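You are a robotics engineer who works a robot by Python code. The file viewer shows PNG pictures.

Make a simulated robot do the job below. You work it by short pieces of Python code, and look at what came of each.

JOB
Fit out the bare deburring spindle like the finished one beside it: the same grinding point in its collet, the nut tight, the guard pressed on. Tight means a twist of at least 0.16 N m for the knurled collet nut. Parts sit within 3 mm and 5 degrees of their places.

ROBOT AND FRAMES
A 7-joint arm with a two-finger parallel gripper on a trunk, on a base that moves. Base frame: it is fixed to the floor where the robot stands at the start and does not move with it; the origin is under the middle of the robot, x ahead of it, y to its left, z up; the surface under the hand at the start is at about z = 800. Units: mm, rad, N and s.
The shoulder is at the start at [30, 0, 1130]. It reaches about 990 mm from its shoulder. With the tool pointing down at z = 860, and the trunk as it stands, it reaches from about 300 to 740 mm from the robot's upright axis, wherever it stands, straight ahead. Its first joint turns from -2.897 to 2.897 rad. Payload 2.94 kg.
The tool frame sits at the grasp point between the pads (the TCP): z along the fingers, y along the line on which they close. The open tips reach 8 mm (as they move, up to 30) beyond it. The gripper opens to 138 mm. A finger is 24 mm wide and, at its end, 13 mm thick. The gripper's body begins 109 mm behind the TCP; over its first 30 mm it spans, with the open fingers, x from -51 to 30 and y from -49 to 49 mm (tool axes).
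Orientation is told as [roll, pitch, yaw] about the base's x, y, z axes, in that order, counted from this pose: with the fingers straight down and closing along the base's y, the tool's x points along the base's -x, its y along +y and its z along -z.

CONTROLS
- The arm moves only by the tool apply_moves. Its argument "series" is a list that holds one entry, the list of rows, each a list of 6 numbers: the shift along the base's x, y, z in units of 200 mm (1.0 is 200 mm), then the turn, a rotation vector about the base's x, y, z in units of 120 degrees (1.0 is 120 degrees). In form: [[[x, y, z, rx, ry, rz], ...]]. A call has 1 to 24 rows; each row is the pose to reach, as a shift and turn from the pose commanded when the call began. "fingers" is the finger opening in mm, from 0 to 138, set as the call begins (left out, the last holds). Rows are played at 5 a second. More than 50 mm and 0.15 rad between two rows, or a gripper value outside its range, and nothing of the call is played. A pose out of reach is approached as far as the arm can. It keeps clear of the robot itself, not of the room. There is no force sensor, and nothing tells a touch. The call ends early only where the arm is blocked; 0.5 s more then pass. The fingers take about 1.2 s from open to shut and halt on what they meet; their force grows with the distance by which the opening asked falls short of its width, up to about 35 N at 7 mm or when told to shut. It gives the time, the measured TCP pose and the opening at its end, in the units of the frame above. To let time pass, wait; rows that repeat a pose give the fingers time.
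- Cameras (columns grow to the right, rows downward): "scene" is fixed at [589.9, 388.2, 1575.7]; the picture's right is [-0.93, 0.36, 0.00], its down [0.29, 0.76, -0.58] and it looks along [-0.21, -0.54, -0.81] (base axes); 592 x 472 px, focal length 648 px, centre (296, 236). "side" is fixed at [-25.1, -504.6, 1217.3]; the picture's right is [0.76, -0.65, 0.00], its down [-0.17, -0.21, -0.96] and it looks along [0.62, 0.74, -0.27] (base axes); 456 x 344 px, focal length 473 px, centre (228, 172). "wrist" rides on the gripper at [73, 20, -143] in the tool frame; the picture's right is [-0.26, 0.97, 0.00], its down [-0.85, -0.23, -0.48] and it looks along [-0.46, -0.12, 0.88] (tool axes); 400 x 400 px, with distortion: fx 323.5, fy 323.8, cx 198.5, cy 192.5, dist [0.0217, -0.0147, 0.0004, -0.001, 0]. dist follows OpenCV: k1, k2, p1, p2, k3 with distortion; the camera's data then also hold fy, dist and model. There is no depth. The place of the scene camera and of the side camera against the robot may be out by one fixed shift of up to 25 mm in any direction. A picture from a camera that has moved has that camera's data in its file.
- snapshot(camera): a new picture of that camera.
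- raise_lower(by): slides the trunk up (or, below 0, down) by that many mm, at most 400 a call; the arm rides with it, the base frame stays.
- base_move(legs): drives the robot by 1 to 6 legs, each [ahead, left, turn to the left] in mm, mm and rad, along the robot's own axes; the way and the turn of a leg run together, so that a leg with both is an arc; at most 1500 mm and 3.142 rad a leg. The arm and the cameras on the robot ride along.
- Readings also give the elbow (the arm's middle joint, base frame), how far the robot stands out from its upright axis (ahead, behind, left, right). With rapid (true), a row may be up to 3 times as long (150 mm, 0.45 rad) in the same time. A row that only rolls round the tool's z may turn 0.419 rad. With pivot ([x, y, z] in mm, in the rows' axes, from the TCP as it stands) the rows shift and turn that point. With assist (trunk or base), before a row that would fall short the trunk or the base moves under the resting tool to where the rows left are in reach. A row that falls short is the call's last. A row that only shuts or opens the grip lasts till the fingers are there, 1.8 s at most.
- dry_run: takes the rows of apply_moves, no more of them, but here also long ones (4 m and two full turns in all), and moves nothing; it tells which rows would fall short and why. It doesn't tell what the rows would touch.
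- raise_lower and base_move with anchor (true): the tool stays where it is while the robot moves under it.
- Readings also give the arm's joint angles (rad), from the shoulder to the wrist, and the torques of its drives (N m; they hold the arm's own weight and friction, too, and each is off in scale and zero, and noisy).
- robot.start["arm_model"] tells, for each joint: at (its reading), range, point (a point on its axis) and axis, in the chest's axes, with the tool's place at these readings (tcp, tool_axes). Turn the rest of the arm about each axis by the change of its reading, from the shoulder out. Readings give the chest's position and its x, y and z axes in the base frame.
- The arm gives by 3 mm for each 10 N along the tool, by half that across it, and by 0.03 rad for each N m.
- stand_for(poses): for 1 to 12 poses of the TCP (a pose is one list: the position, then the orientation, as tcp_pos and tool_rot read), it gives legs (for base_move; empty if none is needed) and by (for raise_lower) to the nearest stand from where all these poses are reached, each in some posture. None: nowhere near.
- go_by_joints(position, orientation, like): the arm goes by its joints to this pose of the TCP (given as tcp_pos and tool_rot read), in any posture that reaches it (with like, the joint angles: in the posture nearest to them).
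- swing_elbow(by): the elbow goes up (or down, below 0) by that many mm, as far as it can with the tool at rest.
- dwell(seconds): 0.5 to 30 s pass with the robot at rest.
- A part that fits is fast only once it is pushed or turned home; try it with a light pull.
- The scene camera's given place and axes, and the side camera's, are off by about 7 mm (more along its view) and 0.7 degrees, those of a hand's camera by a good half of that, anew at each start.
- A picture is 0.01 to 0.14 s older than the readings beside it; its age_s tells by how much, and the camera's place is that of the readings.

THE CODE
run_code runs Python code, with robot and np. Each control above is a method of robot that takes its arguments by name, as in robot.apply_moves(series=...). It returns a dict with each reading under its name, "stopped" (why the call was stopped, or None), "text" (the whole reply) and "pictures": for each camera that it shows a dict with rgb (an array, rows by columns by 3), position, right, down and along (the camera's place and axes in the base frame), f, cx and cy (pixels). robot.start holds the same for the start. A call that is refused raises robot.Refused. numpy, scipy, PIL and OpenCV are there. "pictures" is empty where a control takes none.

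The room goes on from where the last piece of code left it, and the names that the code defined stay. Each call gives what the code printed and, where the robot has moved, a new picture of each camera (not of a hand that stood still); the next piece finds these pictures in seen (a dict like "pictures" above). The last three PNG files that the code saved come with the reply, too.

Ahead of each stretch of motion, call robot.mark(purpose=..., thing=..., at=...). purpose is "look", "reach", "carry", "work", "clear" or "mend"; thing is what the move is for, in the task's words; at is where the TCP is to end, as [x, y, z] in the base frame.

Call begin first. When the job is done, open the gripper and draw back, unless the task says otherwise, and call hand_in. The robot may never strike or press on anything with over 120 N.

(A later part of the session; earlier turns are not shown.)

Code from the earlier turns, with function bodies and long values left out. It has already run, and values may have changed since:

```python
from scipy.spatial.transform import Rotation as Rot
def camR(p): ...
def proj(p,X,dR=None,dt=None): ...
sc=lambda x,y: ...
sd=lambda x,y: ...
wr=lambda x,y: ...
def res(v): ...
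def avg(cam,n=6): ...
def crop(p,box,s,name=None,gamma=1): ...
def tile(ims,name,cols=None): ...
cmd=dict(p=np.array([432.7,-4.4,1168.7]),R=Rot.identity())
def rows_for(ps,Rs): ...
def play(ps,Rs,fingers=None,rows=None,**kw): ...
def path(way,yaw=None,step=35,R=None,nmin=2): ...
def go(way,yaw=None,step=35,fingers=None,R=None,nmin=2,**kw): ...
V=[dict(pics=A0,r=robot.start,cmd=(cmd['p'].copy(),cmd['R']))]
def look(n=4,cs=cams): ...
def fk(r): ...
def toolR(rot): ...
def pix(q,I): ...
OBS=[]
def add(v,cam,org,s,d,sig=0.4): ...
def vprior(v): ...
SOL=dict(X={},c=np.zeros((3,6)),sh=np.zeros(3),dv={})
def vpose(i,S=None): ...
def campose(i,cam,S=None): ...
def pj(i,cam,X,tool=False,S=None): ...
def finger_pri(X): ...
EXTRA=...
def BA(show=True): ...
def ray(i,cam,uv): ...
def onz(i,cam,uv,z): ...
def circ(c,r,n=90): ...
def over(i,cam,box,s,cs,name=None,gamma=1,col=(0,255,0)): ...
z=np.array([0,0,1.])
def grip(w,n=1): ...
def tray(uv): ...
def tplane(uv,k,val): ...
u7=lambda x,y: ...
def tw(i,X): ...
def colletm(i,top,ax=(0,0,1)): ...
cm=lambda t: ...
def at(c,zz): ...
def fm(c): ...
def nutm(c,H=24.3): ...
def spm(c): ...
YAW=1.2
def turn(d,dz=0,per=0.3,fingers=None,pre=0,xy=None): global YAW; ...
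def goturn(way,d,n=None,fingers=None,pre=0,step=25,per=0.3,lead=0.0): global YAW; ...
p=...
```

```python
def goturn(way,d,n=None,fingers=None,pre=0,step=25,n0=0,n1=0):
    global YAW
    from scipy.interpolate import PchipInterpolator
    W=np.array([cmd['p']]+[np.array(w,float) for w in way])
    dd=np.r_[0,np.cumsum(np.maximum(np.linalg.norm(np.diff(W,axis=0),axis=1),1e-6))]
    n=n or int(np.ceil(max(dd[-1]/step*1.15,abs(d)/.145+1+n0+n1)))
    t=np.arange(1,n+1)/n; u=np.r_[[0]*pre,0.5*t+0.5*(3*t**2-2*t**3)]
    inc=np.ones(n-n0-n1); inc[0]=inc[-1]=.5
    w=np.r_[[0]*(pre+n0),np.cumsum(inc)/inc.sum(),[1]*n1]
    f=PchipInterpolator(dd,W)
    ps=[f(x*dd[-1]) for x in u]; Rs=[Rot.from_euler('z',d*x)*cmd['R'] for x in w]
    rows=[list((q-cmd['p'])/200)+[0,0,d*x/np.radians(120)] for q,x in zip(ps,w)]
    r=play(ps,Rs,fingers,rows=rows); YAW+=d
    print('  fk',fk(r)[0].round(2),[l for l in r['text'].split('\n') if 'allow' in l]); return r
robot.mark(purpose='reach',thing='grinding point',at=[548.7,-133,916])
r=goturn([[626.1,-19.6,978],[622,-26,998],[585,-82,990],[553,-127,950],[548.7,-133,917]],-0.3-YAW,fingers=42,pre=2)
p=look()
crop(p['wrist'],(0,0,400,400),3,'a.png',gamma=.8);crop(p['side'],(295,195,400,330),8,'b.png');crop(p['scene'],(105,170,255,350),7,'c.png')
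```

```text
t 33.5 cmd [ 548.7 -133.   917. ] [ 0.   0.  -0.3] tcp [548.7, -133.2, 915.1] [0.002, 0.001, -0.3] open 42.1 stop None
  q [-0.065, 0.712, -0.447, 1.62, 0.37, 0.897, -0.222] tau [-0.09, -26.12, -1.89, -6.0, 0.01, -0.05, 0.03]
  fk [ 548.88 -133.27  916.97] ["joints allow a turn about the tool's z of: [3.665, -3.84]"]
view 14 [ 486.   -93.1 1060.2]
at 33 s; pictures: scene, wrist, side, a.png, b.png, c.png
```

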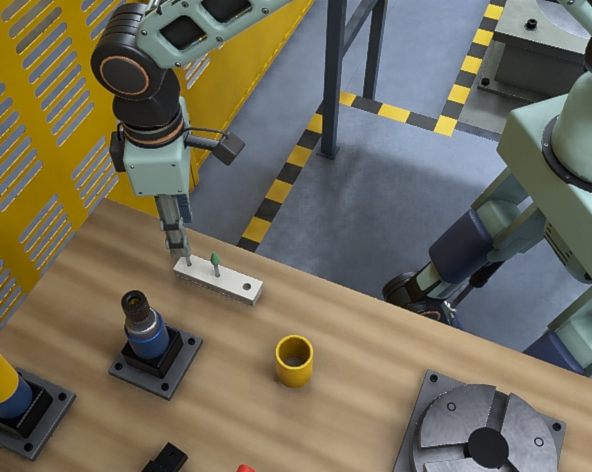

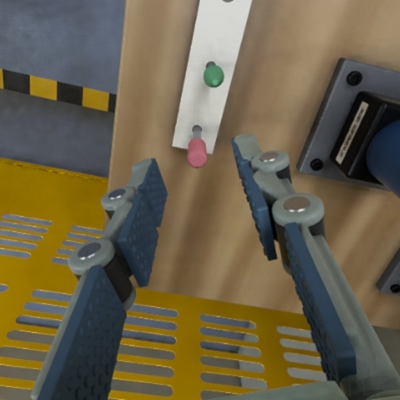

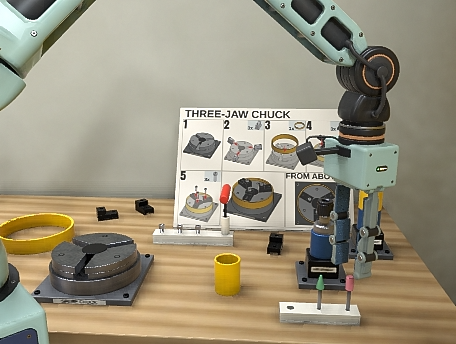

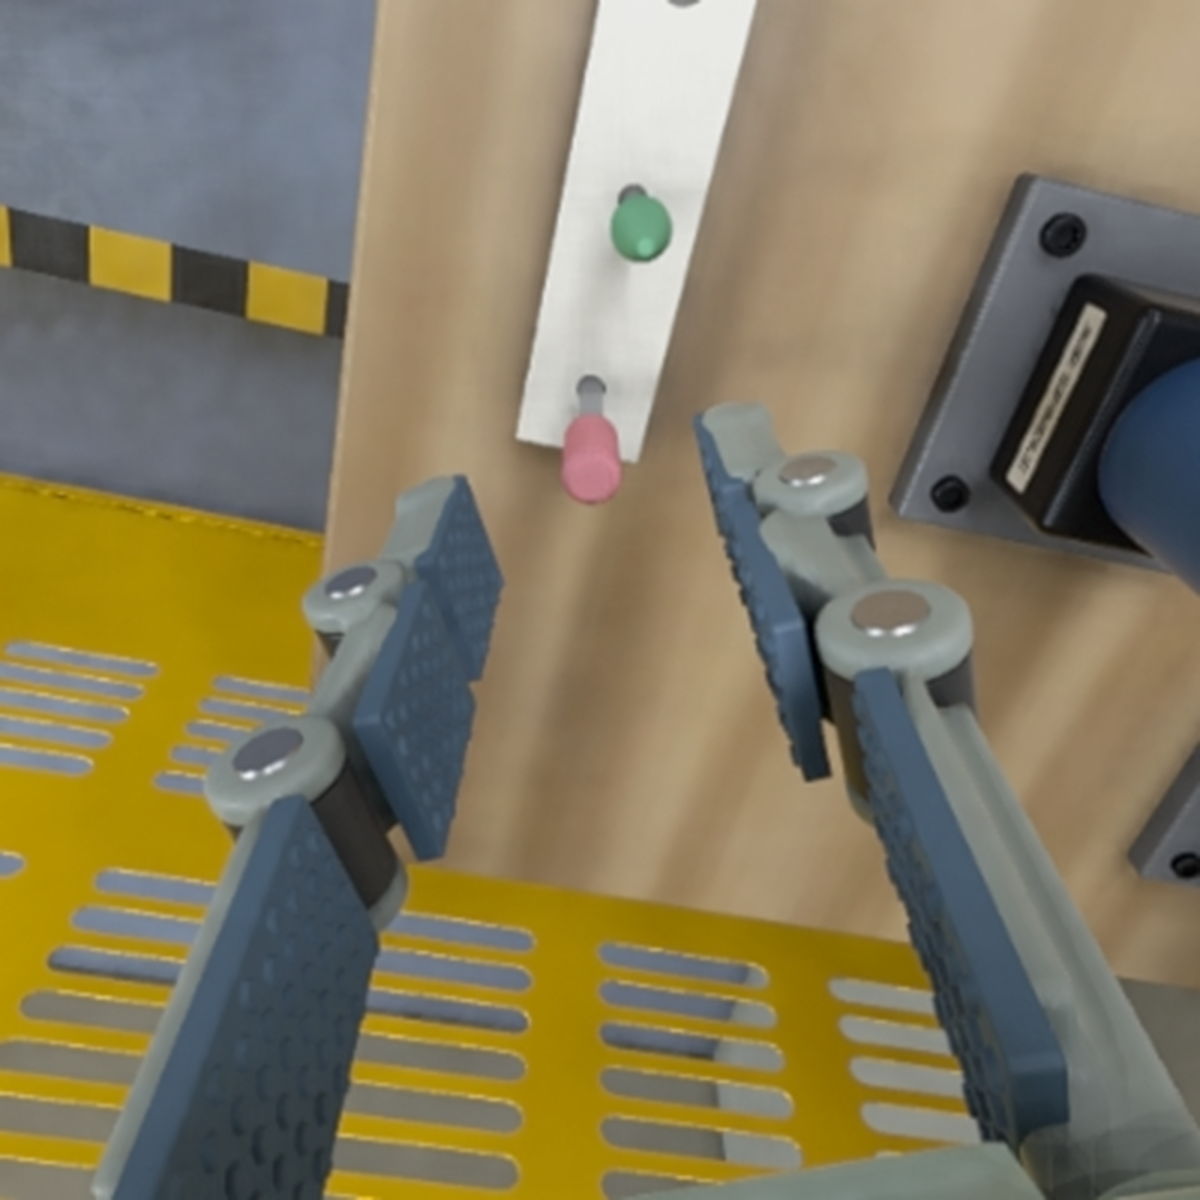

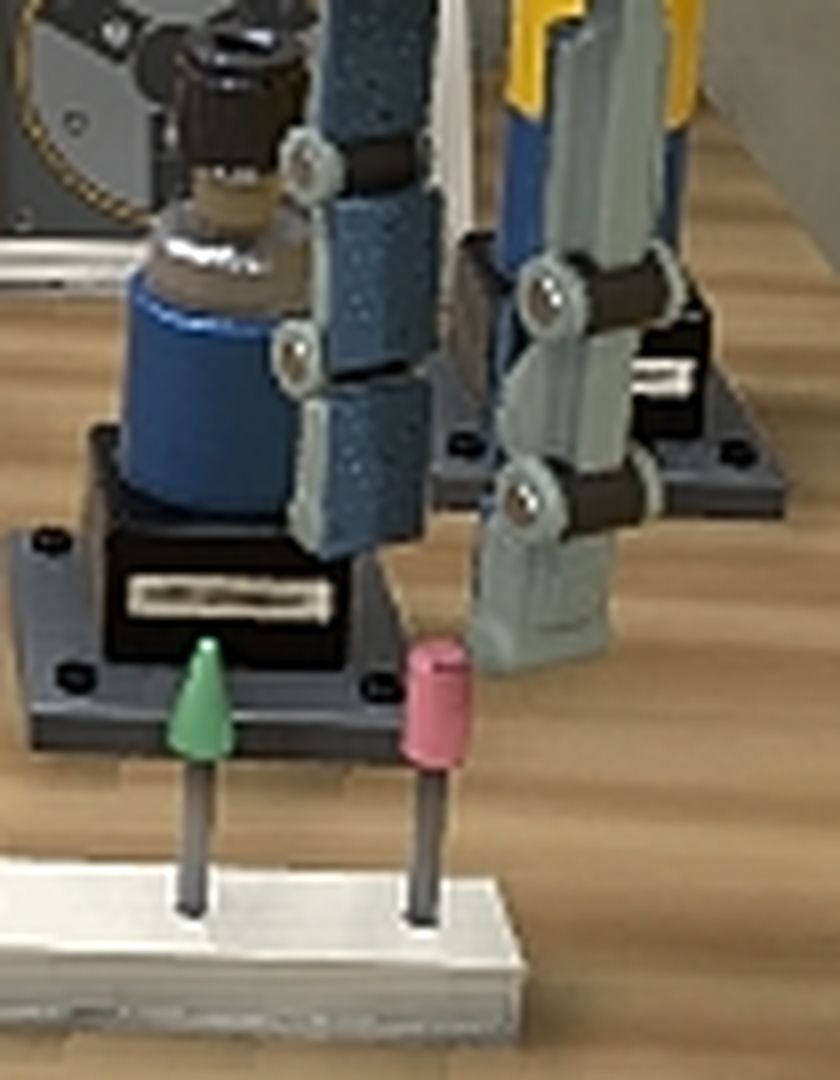

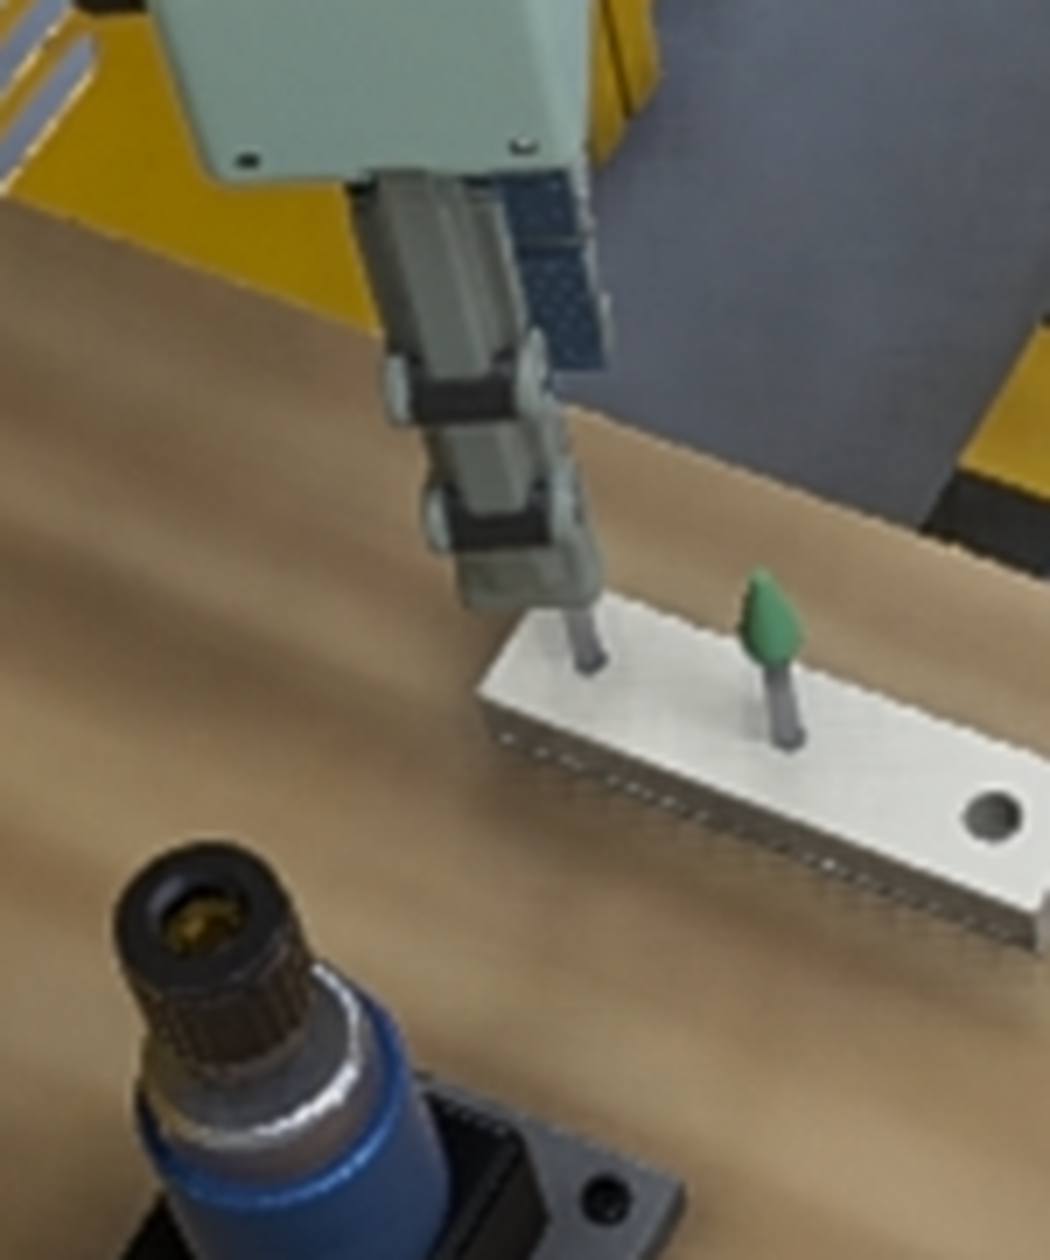

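```python
add(14,'wrist',(0,0),3,dict(pink=(592,477),pinkb=(591,388),green=(647,248),r3=(636,462),r4=(517,439),b1=(1063,235),b3=(951,493),f1=(1187,865),T42_m1=(350,582),T42_m2=(267,753),T42_p1=(807,469),T42_p2=(891,611)),.4)
add(14,'side',(295,195),8,dict(T42_p2=(301,166),T42_p1=(293,356),T42_m2=(546,298),T42_m1=(523,501)),.4)
BA(['pink','pinkb','spin'])
PK=SOL['X']['pink']
m=[circ(PK-.5*z,6.1,30),circ(PK-20*z,6.1,30),circ(at(PK,818),3,20)]
tile([over(14,'wrist',(180,118,215,175),13,m),over(13,'wrist',(325,158,372,207),13,m),over(14,'side',(338,270,362,315),16,m)],'a.png')
```

```text
spin [625.72 -20.27 935.66] [0.24 0.21 1.04]
pink [ 548.32 -133.5   875.6 ] [0.27 0.3  0.87]
pinkb [ 548.14 -133.71  818.41] [0.29 0.33 0.97]
[[-0.0071  0.0011 -0.0006 -0.9558 -3.7283  0.4823]
 [ 0.0027  0.0119  0.0019  0.3401  2.3378  0.9644]
 [-0.0059  0.0048 -0.0009  0.3232 -0.862   5.1705]] [-3.6 -7.3  8.9] rms 5.94643221091026
11 [625.74 -19.78 962.12] cmd [626.1 -19.6 961. ] [ 0.0001 -0.0007  0.0002  0.5915  0.8406  0.1836]
12 [626.03 -20.74 961.66] cmd [626.1 -19.6 960.3] [ 0.0001 -0.0001  0.0005  0.2587 -0.0923  0.1116]
13 [625.6  -20.35 960.99] cmd [626.1 -19.6 959.8] [-0.0003 -0.0002 -0.0001 -0.1152 -0.2011 -0.156 ]
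14 [ 548.75 -133.22  916.8 ] cmd [ 548.7 -133.   917. ] [-0.0003  0.0004  0.0012 -0.1405 -0.0403  0.2154]
out (1, 'wrist', 'green') [ 0.1 -1.2]
out (10, 'wrist', 'f1') [-0.8 -0.4]
out (14, 'wrist', 'f1') [ 35.8 -52.8]
at 33 s; pictures: a.png
```

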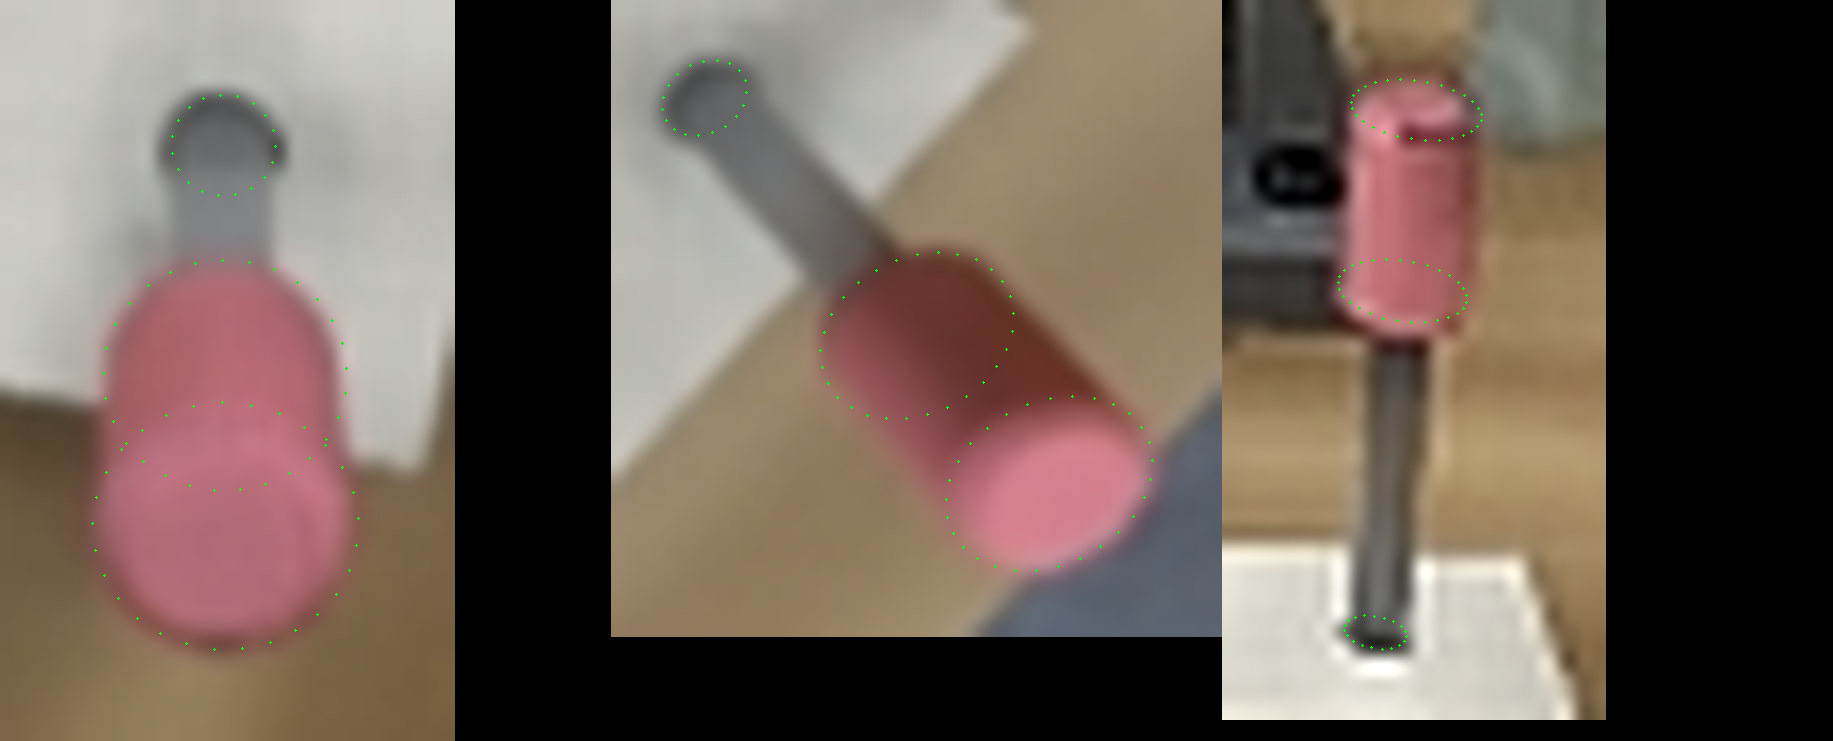

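```python
OBS[:]=[o if not(o[0]==14 and o[2]=='f1') else (14,'wrist','f3',o[3],o[4]) for o in OBS]
robot.mark(purpose='reach',thing='grinding point',at=[548.3,-133.3,879.3])
r=go([[548.3,-133.3,897],[548.3,-133.3,879.3]],step=12,fingers=24)
r=grip(9.6)
p=look()
crop(p['wrist'],(130,90,280,260),7,'a.png',gamma=.8);crop(p['side'],(315,225,395,330),11,'b.png')
```

```text
t 34.6 cmd [ 548.3 -133.3  879.3] [ 0.   0.  -0.3] tcp [547.9, -133.7, 876.6] [0.002, 0.002, -0.3] open 24.0 stop None
  q [-0.042, 0.773, -0.415, 1.634, 0.396, 0.822, -0.241] tau [-0.3, -27.46, -2.01, -5.57, 0.09, -0.09, 0.0]
t 35.4 cmd [ 548.3 -133.3  879.3] [ 0.   0.  -0.3] tcp [547.9, -133.7, 876.6] [0.002, 0.002, -0.3] open 12.0 stop None
  q [-0.042, 0.773, -0.415, 1.635, 0.396, 0.822, -0.241] tau [-0.38, -26.93, -2.06, -5.89, 0.06, 0.02, 0.05]
view 15 [ 485.6  -93.4 1021. ]
at 35 s; pictures: scene, wrist, side, a.png, b.png
```

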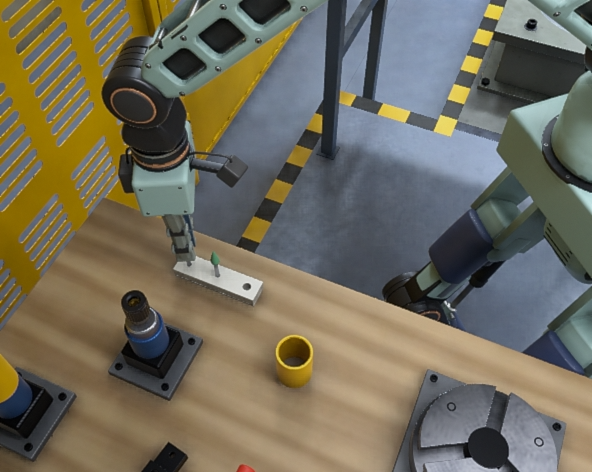

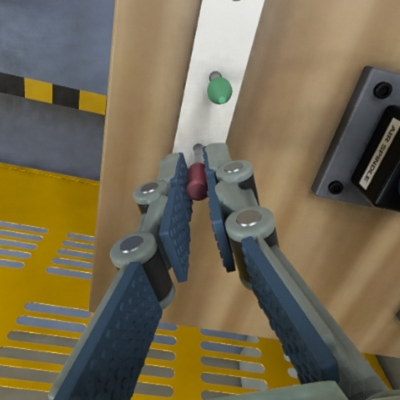

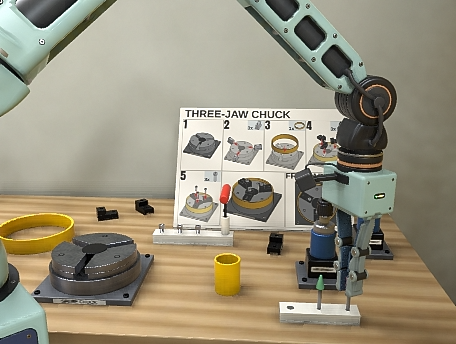

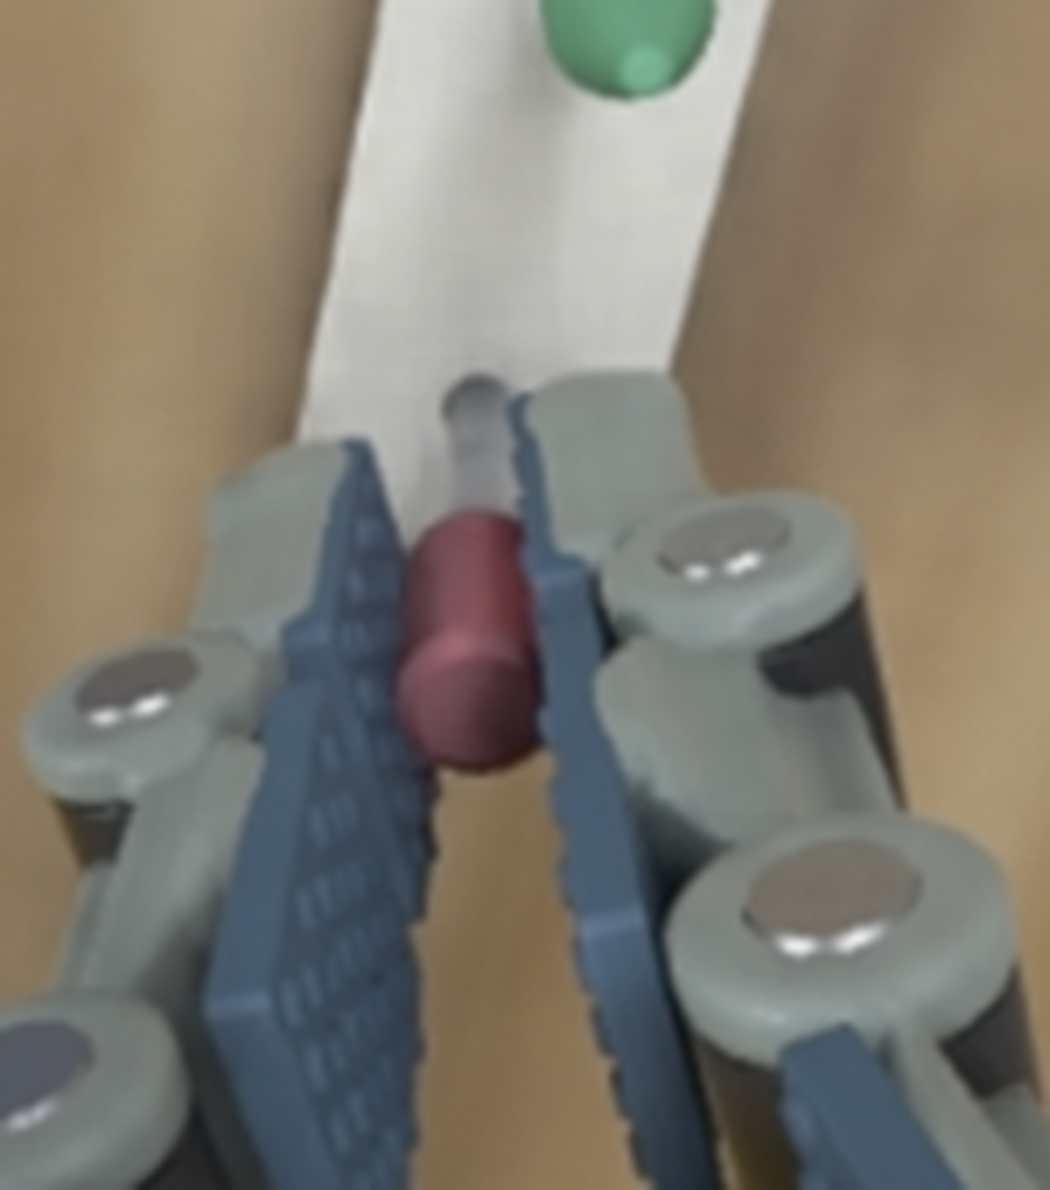

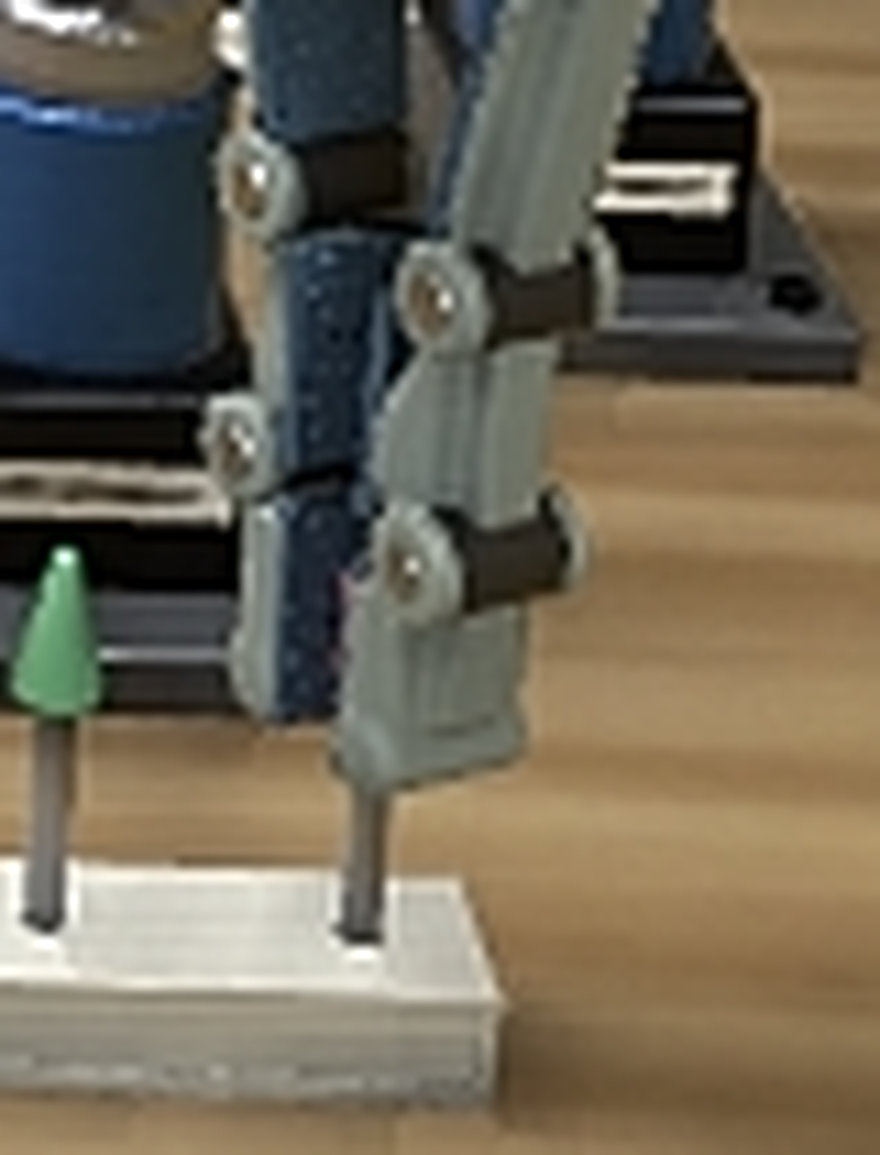

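```python
robot.mark(purpose='carry',thing='grinding point',at=[626.1,-19.8,1032])
r=go([[548.3,-133.3,895],[548.3,-133.3,925]],step=12)
p=look()
tile([crop(V[-2]['pics']['wrist'],(165,125,235,215),8,gamma=.8),crop(p['wrist'],(165,125,235,215),8,gamma=.8)],'a.png');crop(p['side'],(315,215,395,325),11,'b.png');crop(p['scene'],(140,200,240,300),10,'c.png')
```

```text
t 36.8 cmd [ 548.3 -133.3  925. ] [ 0.   0.  -0.3] tcp [547.4, -133.9, 923.8] [0.002, 0.001, -0.3] open 12.0 stop None
  q [-0.059, 0.696, -0.442, 1.618, 0.356, 0.909, -0.213] tau [-0.73, -26.03, -2.01, -6.55, -0.01, 0.15, 0.11]
view 16 [ 485.7  -93.7 1067.2]
at 37 s; pictures: scene, wrist, side, a.png, b.png, c.png
```

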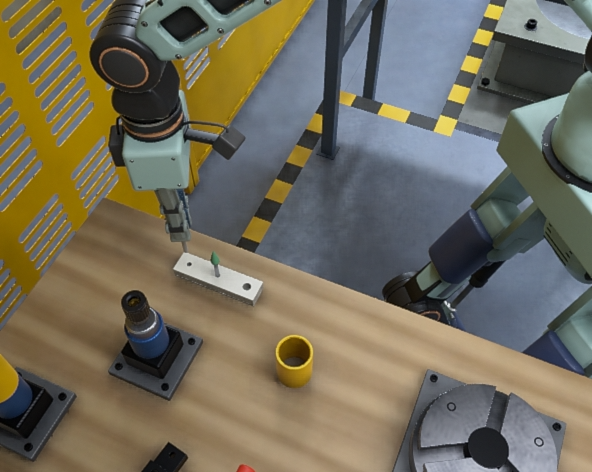

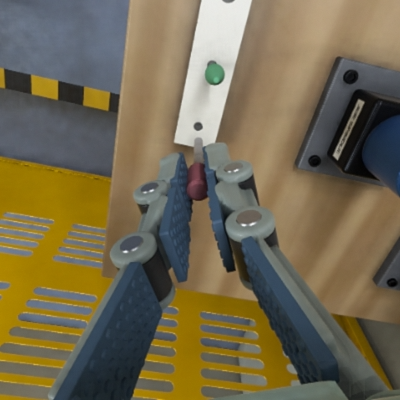

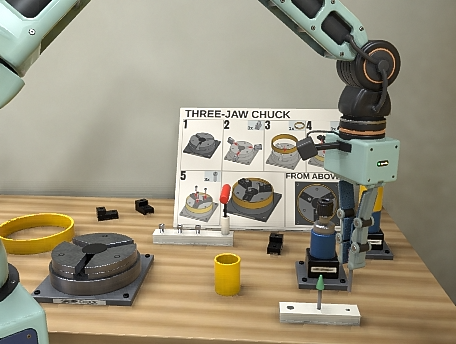

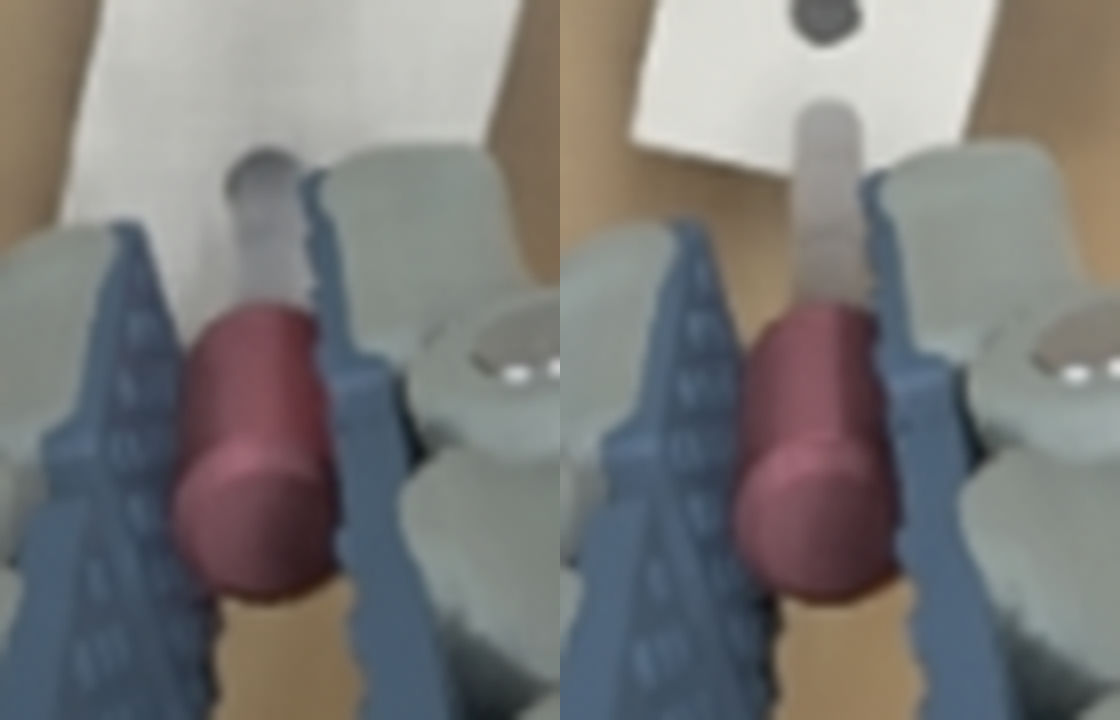

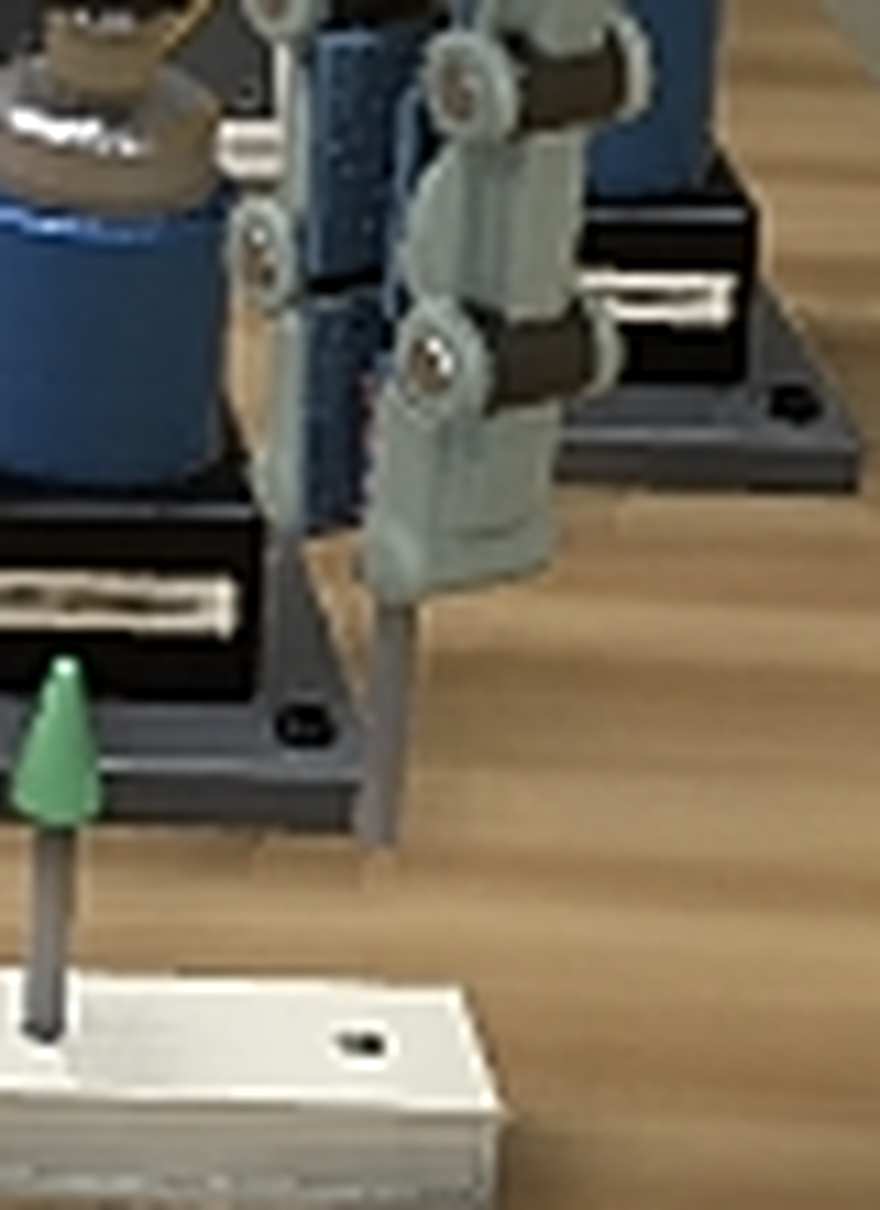

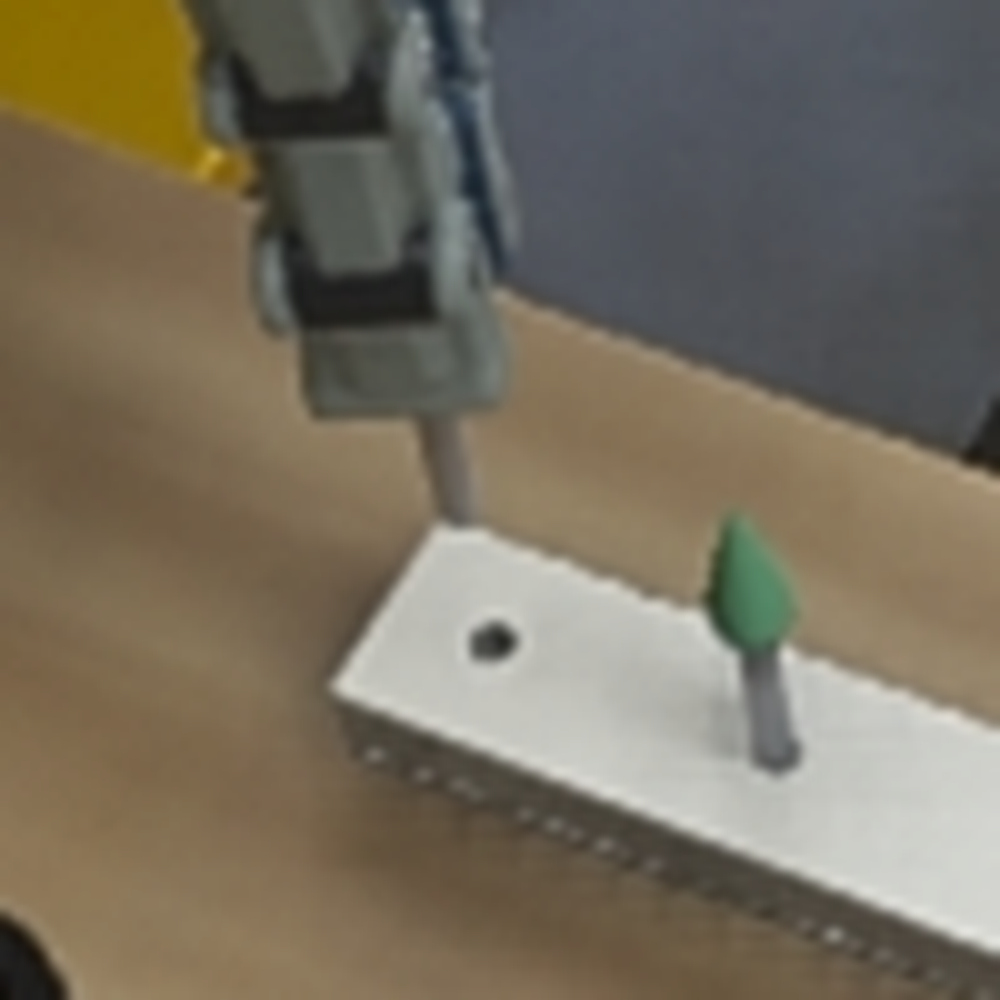

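```python
add(16,'side',(315,215),11,dict(Ttip=(377,842),T12_p1=(256,253),T12_m2=(459,85),T12_m1=(428,366),pinkb=(362,1043)),.4)
add(15,'side',(315,225),11,dict(T12_p2=(251,184),T12_p1=(231,447),T12_m2=(430,298),T12_m1=(404,567)),.4)
add(16,'wrist',(165,125),8,dict(Ttip=(268,131),pinkb=(266,13),Thead=(258,530)),.3)
add(15,'wrist',(130,90),7,dict(pink=(471,708),pinkb=(477,408),green=(646,69),T12_m1=(138,685),T12_p1=(724,541),T12_p2=(832,893)),.35)
add(16,'scene',(140,200),10,dict(Ttip=(458,513),pinkb=(494,641)),.5)
EXTRA.append(lambda X:[(X['T12_'+s][0]-X['T34_'+s][0])/.1 for s in('m1','m2')]+[(X['Thead'][2]-3.2)/.7])
BA(['Ttip','Thead','spin'])
r=goturn([[556,-121,985],[590,-70,1038],[618,-30,1043],[626.1,-19.9,1032]],2.356-YAW)
p=look()
crop(p['wrist'],(110,30,300,220),6,'a.png',gamma=.6);crop(p['side'],(290,130,365,240),11,'b.png');crop(p['scene'],(85,230,195,400),7,'c.png')
```

```text
spin [625.72 -20.27 935.75] [0.24 0.21 1.04]
Ttip [-0.82  0.17 74.22] [0.34 0.21 1.07]
Thead [-0.98 -0.88  3.2 ] [0.56 0.21 0.7 ]
[[-0.0074  0.0008 -0.001  -1.2313 -3.9291  0.5296]
 [ 0.003   0.0116  0.0017  0.6205  2.4877  0.8889]
 [-0.0059  0.0046 -0.0009  0.3189 -0.8397  5.109 ]] [-3.5 -7.5  8.7] rms 0.5006287350692602
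13 [625.59 -20.41 961.06] cmd [626.1 -19.6 959.8] [-0.0004 -0.0002  0.0001 -0.1247 -0.2688 -0.086 ]
14 [ 548.77 -133.32  916.78] cmd [ 548.7 -133.   917. ] [-0.0005  0.0006 -0.0005 -0.1228 -0.1335  0.1994]
15 [ 548.26 -133.53  877.89] cmd [ 548.3 -133.3  879.3] [-0.0001  0.0002  0.0001  0.11    0.0216 -0.1685]
16 [ 547.99 -134.02  924.48] cmd [ 548.3 -133.3  925. ] [ 0.      0.0002 -0.     -0.3357 -0.1027 -0.0754]
out (1, 'wrist', 'green') [ 0.2 -1.2]
t 41.2 cmd [ 626.1  -19.9 1032. ] [0.    0.    2.356] tcp [624.6, -19.4, 1030.9] [0.003, -0.002, 2.356] open 12.0 stop None
  q [0.115, 0.689, 0.136, 1.22, -0.091, 1.239, -2.335] tau [-0.26, -28.26, 1.34, -7.4, 0.16, -0.16, 0.1]
  fk [ 625.9   -21.06 1033.05] ["joints allow a turn about the tool's z of: [5.934, -0.873]"]
view 17 [ 663.2  -86.5 1174.3]
at 41 s; pictures: scene, wrist, side, a.png, b.png, c.png
```

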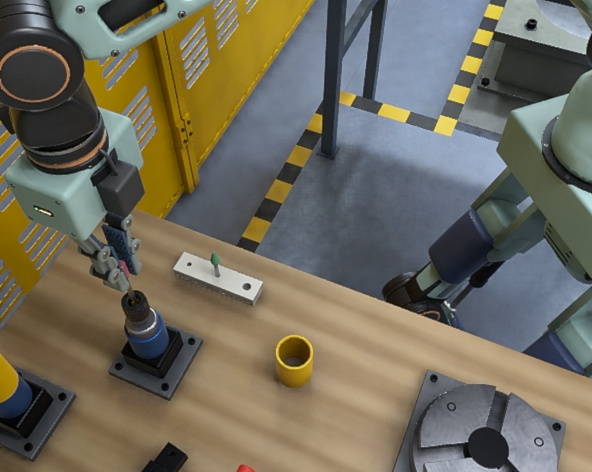

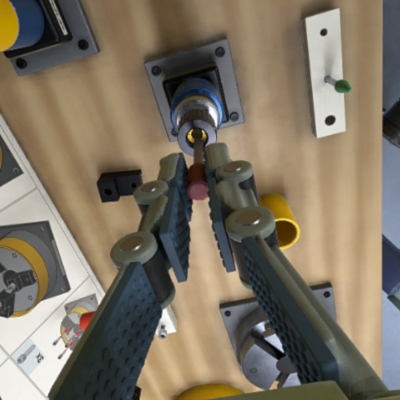

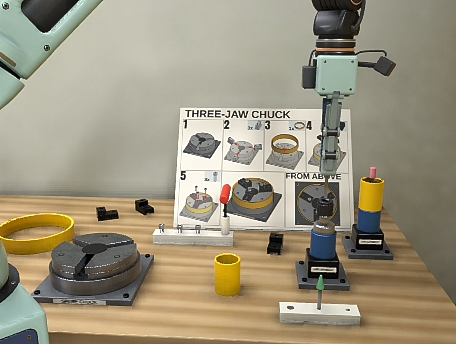

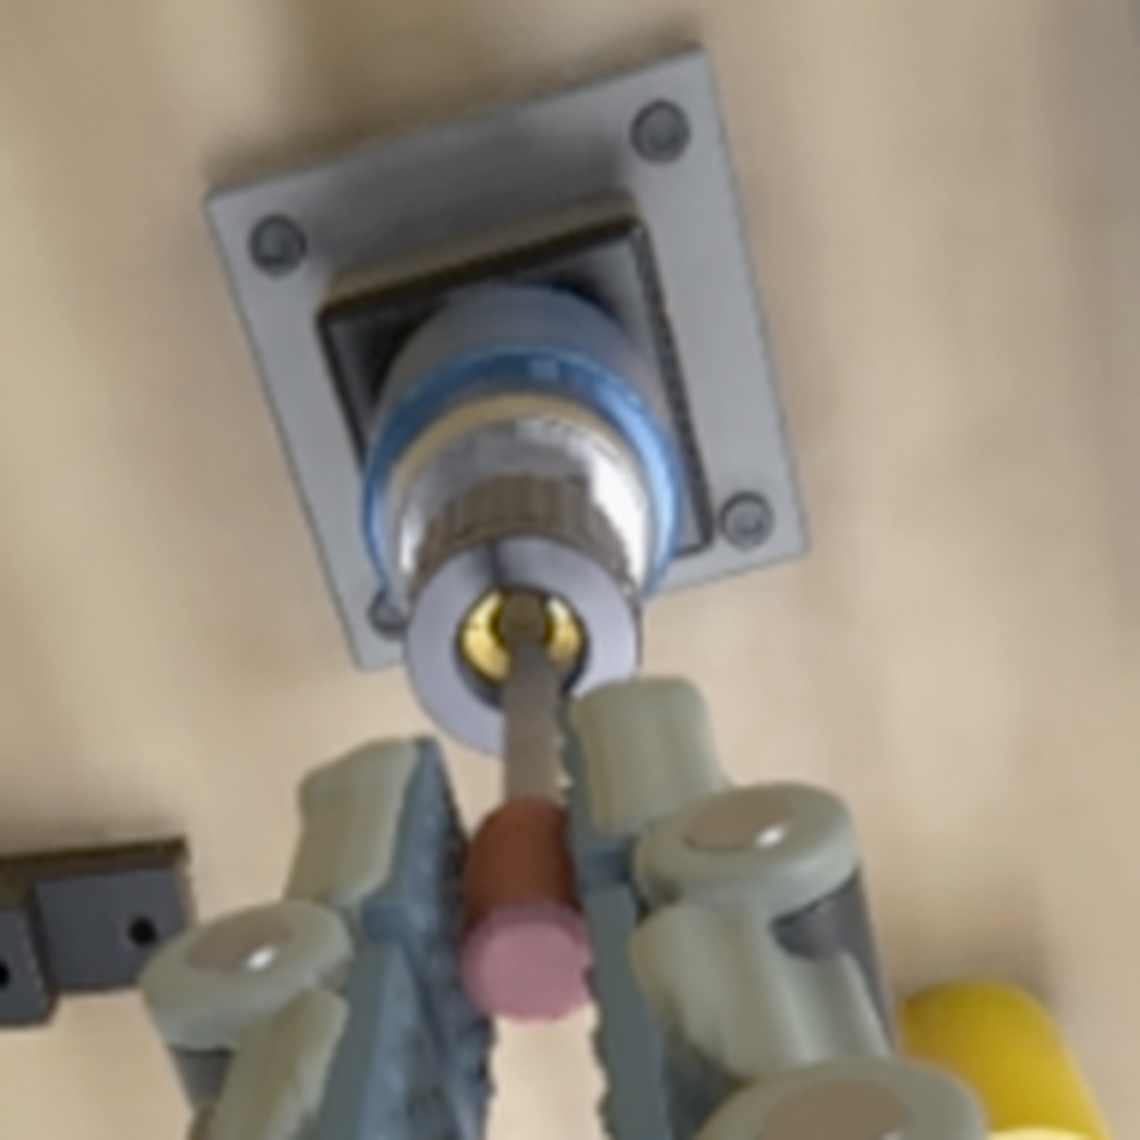

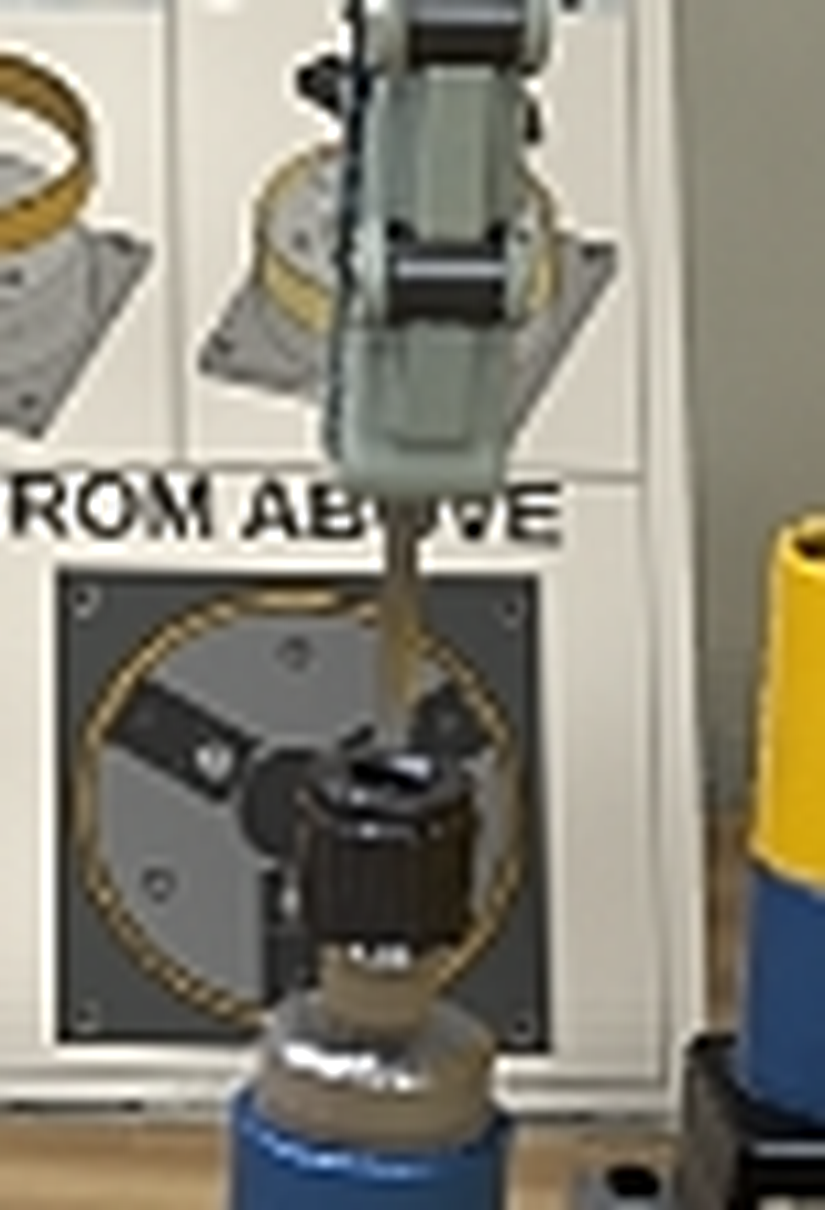

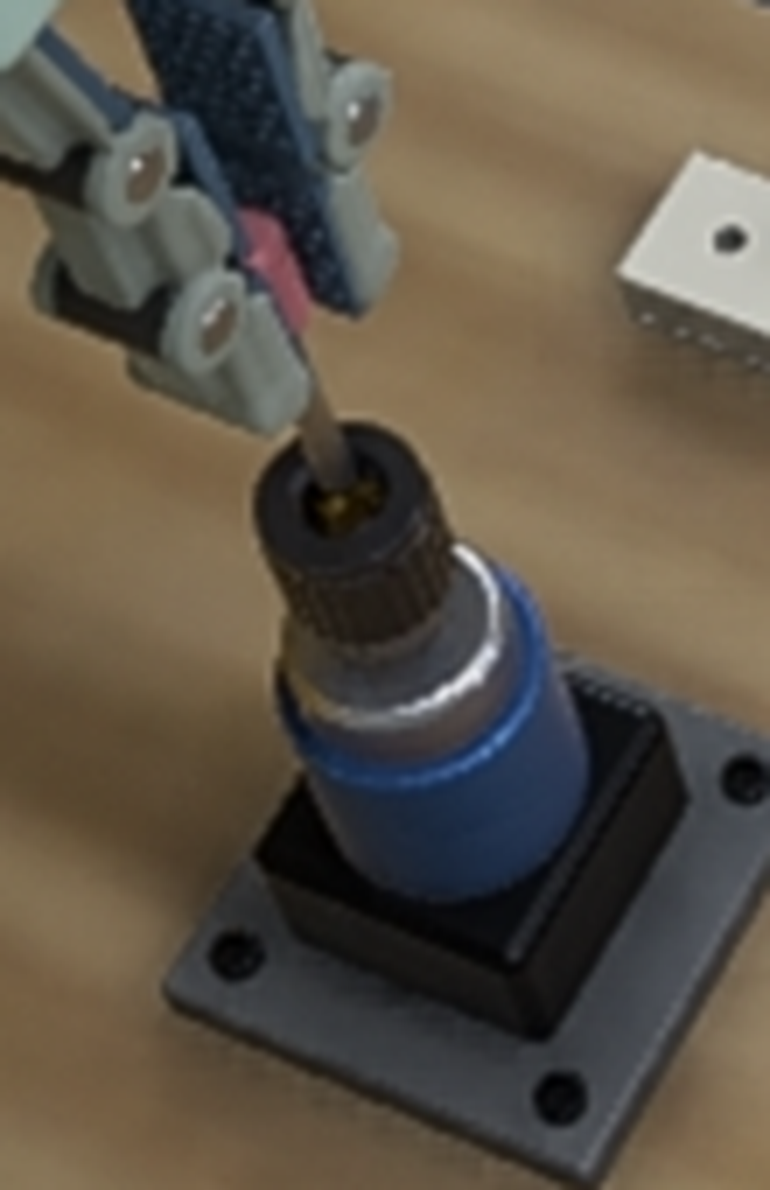

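```python
add(17,'wrist',(110,30),6,dict(b4=(277,243),b3=(660,130),b1=(746,520),ntop=(521,648),T12_m1=(229,946),T12_p1=(733,822),Thead=(525,968)),.35)
add(17,'scene',(85,230),7,dict(ntop=(343,496),T12_m2f=(143,171),T12_m1f=(216,322),T12_p1f=(362,117),Ttip=(338,480)),.5)
add(17,'side',(290,130),11,dict(ntop=(388,770)),.5)
EXTRA.append(lambda X:[(X['T12_'+s+'f'][k]-X['T12_'+s][k]*(-1 if k==0 else 1))/.05 for s in('m1','m2','p1') for k in range(3)]+list((X['ntop']-X['spin'])[:2]/.15))
BA(['Ttip','Thead','spin','ntop'])
S_=SOL['X']['spin']; tip=tw(17,SOL['X']['Ttip']); hd=tw(17,SOL['X']['Thead']); print('tip',tip,'head',hd)
m=[circ(tip,3,20),circ(tip+(hd-tip)*.25,3,20),circ(tip+(hd-tip)*.5,3,20),circ(hd,6,24),circ(at(S_,945),3.3,16),circ(at(S_,953.2),13.5,40)]
tile([over(17,'wrist',(172,115,222,205),9,m,gamma=.7),over(17,'side',(310,165,342,220),15,m,gamma=.7),over(17,'scene',(110,255,155,322),12,m,gamma=.6)],'a.png')
```

```text
spin [625.75 -20.18 935.75] [0.21 0.19 1.03]
Ttip [-0.85  0.16 74.32] [0.26 0.2  0.93]
Thead [-1.01 -0.8   3.2 ] [0.55 0.19 0.7 ]
ntop [625.75 -20.12 953.08] [0.23 0.22 0.98]
[[-0.009  -0.0001 -0.001  -1.8429 -4.4569  0.7964]
 [ 0.0032  0.0116  0.0018  1.126   2.868   0.6338]
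 [-0.006   0.0048 -0.0009  0.2863 -0.8497  5.2229]] [-4.  -8.   8.7] rms 0.5235159708228336
14 [ 548.76 -133.3   916.78] cmd [ 548.7 -133.   917. ] [-0.0005  0.0006 -0.0005 -0.1369 -0.1143  0.1951]
15 [ 548.25 -133.51  877.89] cmd [ 548.3 -133.3  879.3] [-0.0001  0.0002  0.0001  0.1004  0.0485 -0.1616]
16 [ 547.99 -133.99  924.48] cmd [ 548.3 -133.3  925. ] [ 0.0001  0.0002 -0.     -0.3366 -0.0795 -0.0798]
17 [ 625.42  -20.46 1031.87] cmd [ 626.1  -19.9 1032. ] [-0.      0.0005  0.     -0.1191 -0.1045 -0.0242]
out (1, 'wrist', 'green') [ 0.2 -1.2]
out (17, 'wrist', 'T12_m1') [1.1 0.1]
out (17, 'wrist', 'T12_p1') [1.  0.2]
tip [624.53099249 -19.88025346 957.55292232] head [ 625.25904955  -19.17390456 1028.67579526]
at 41 s; pictures: a.png
```

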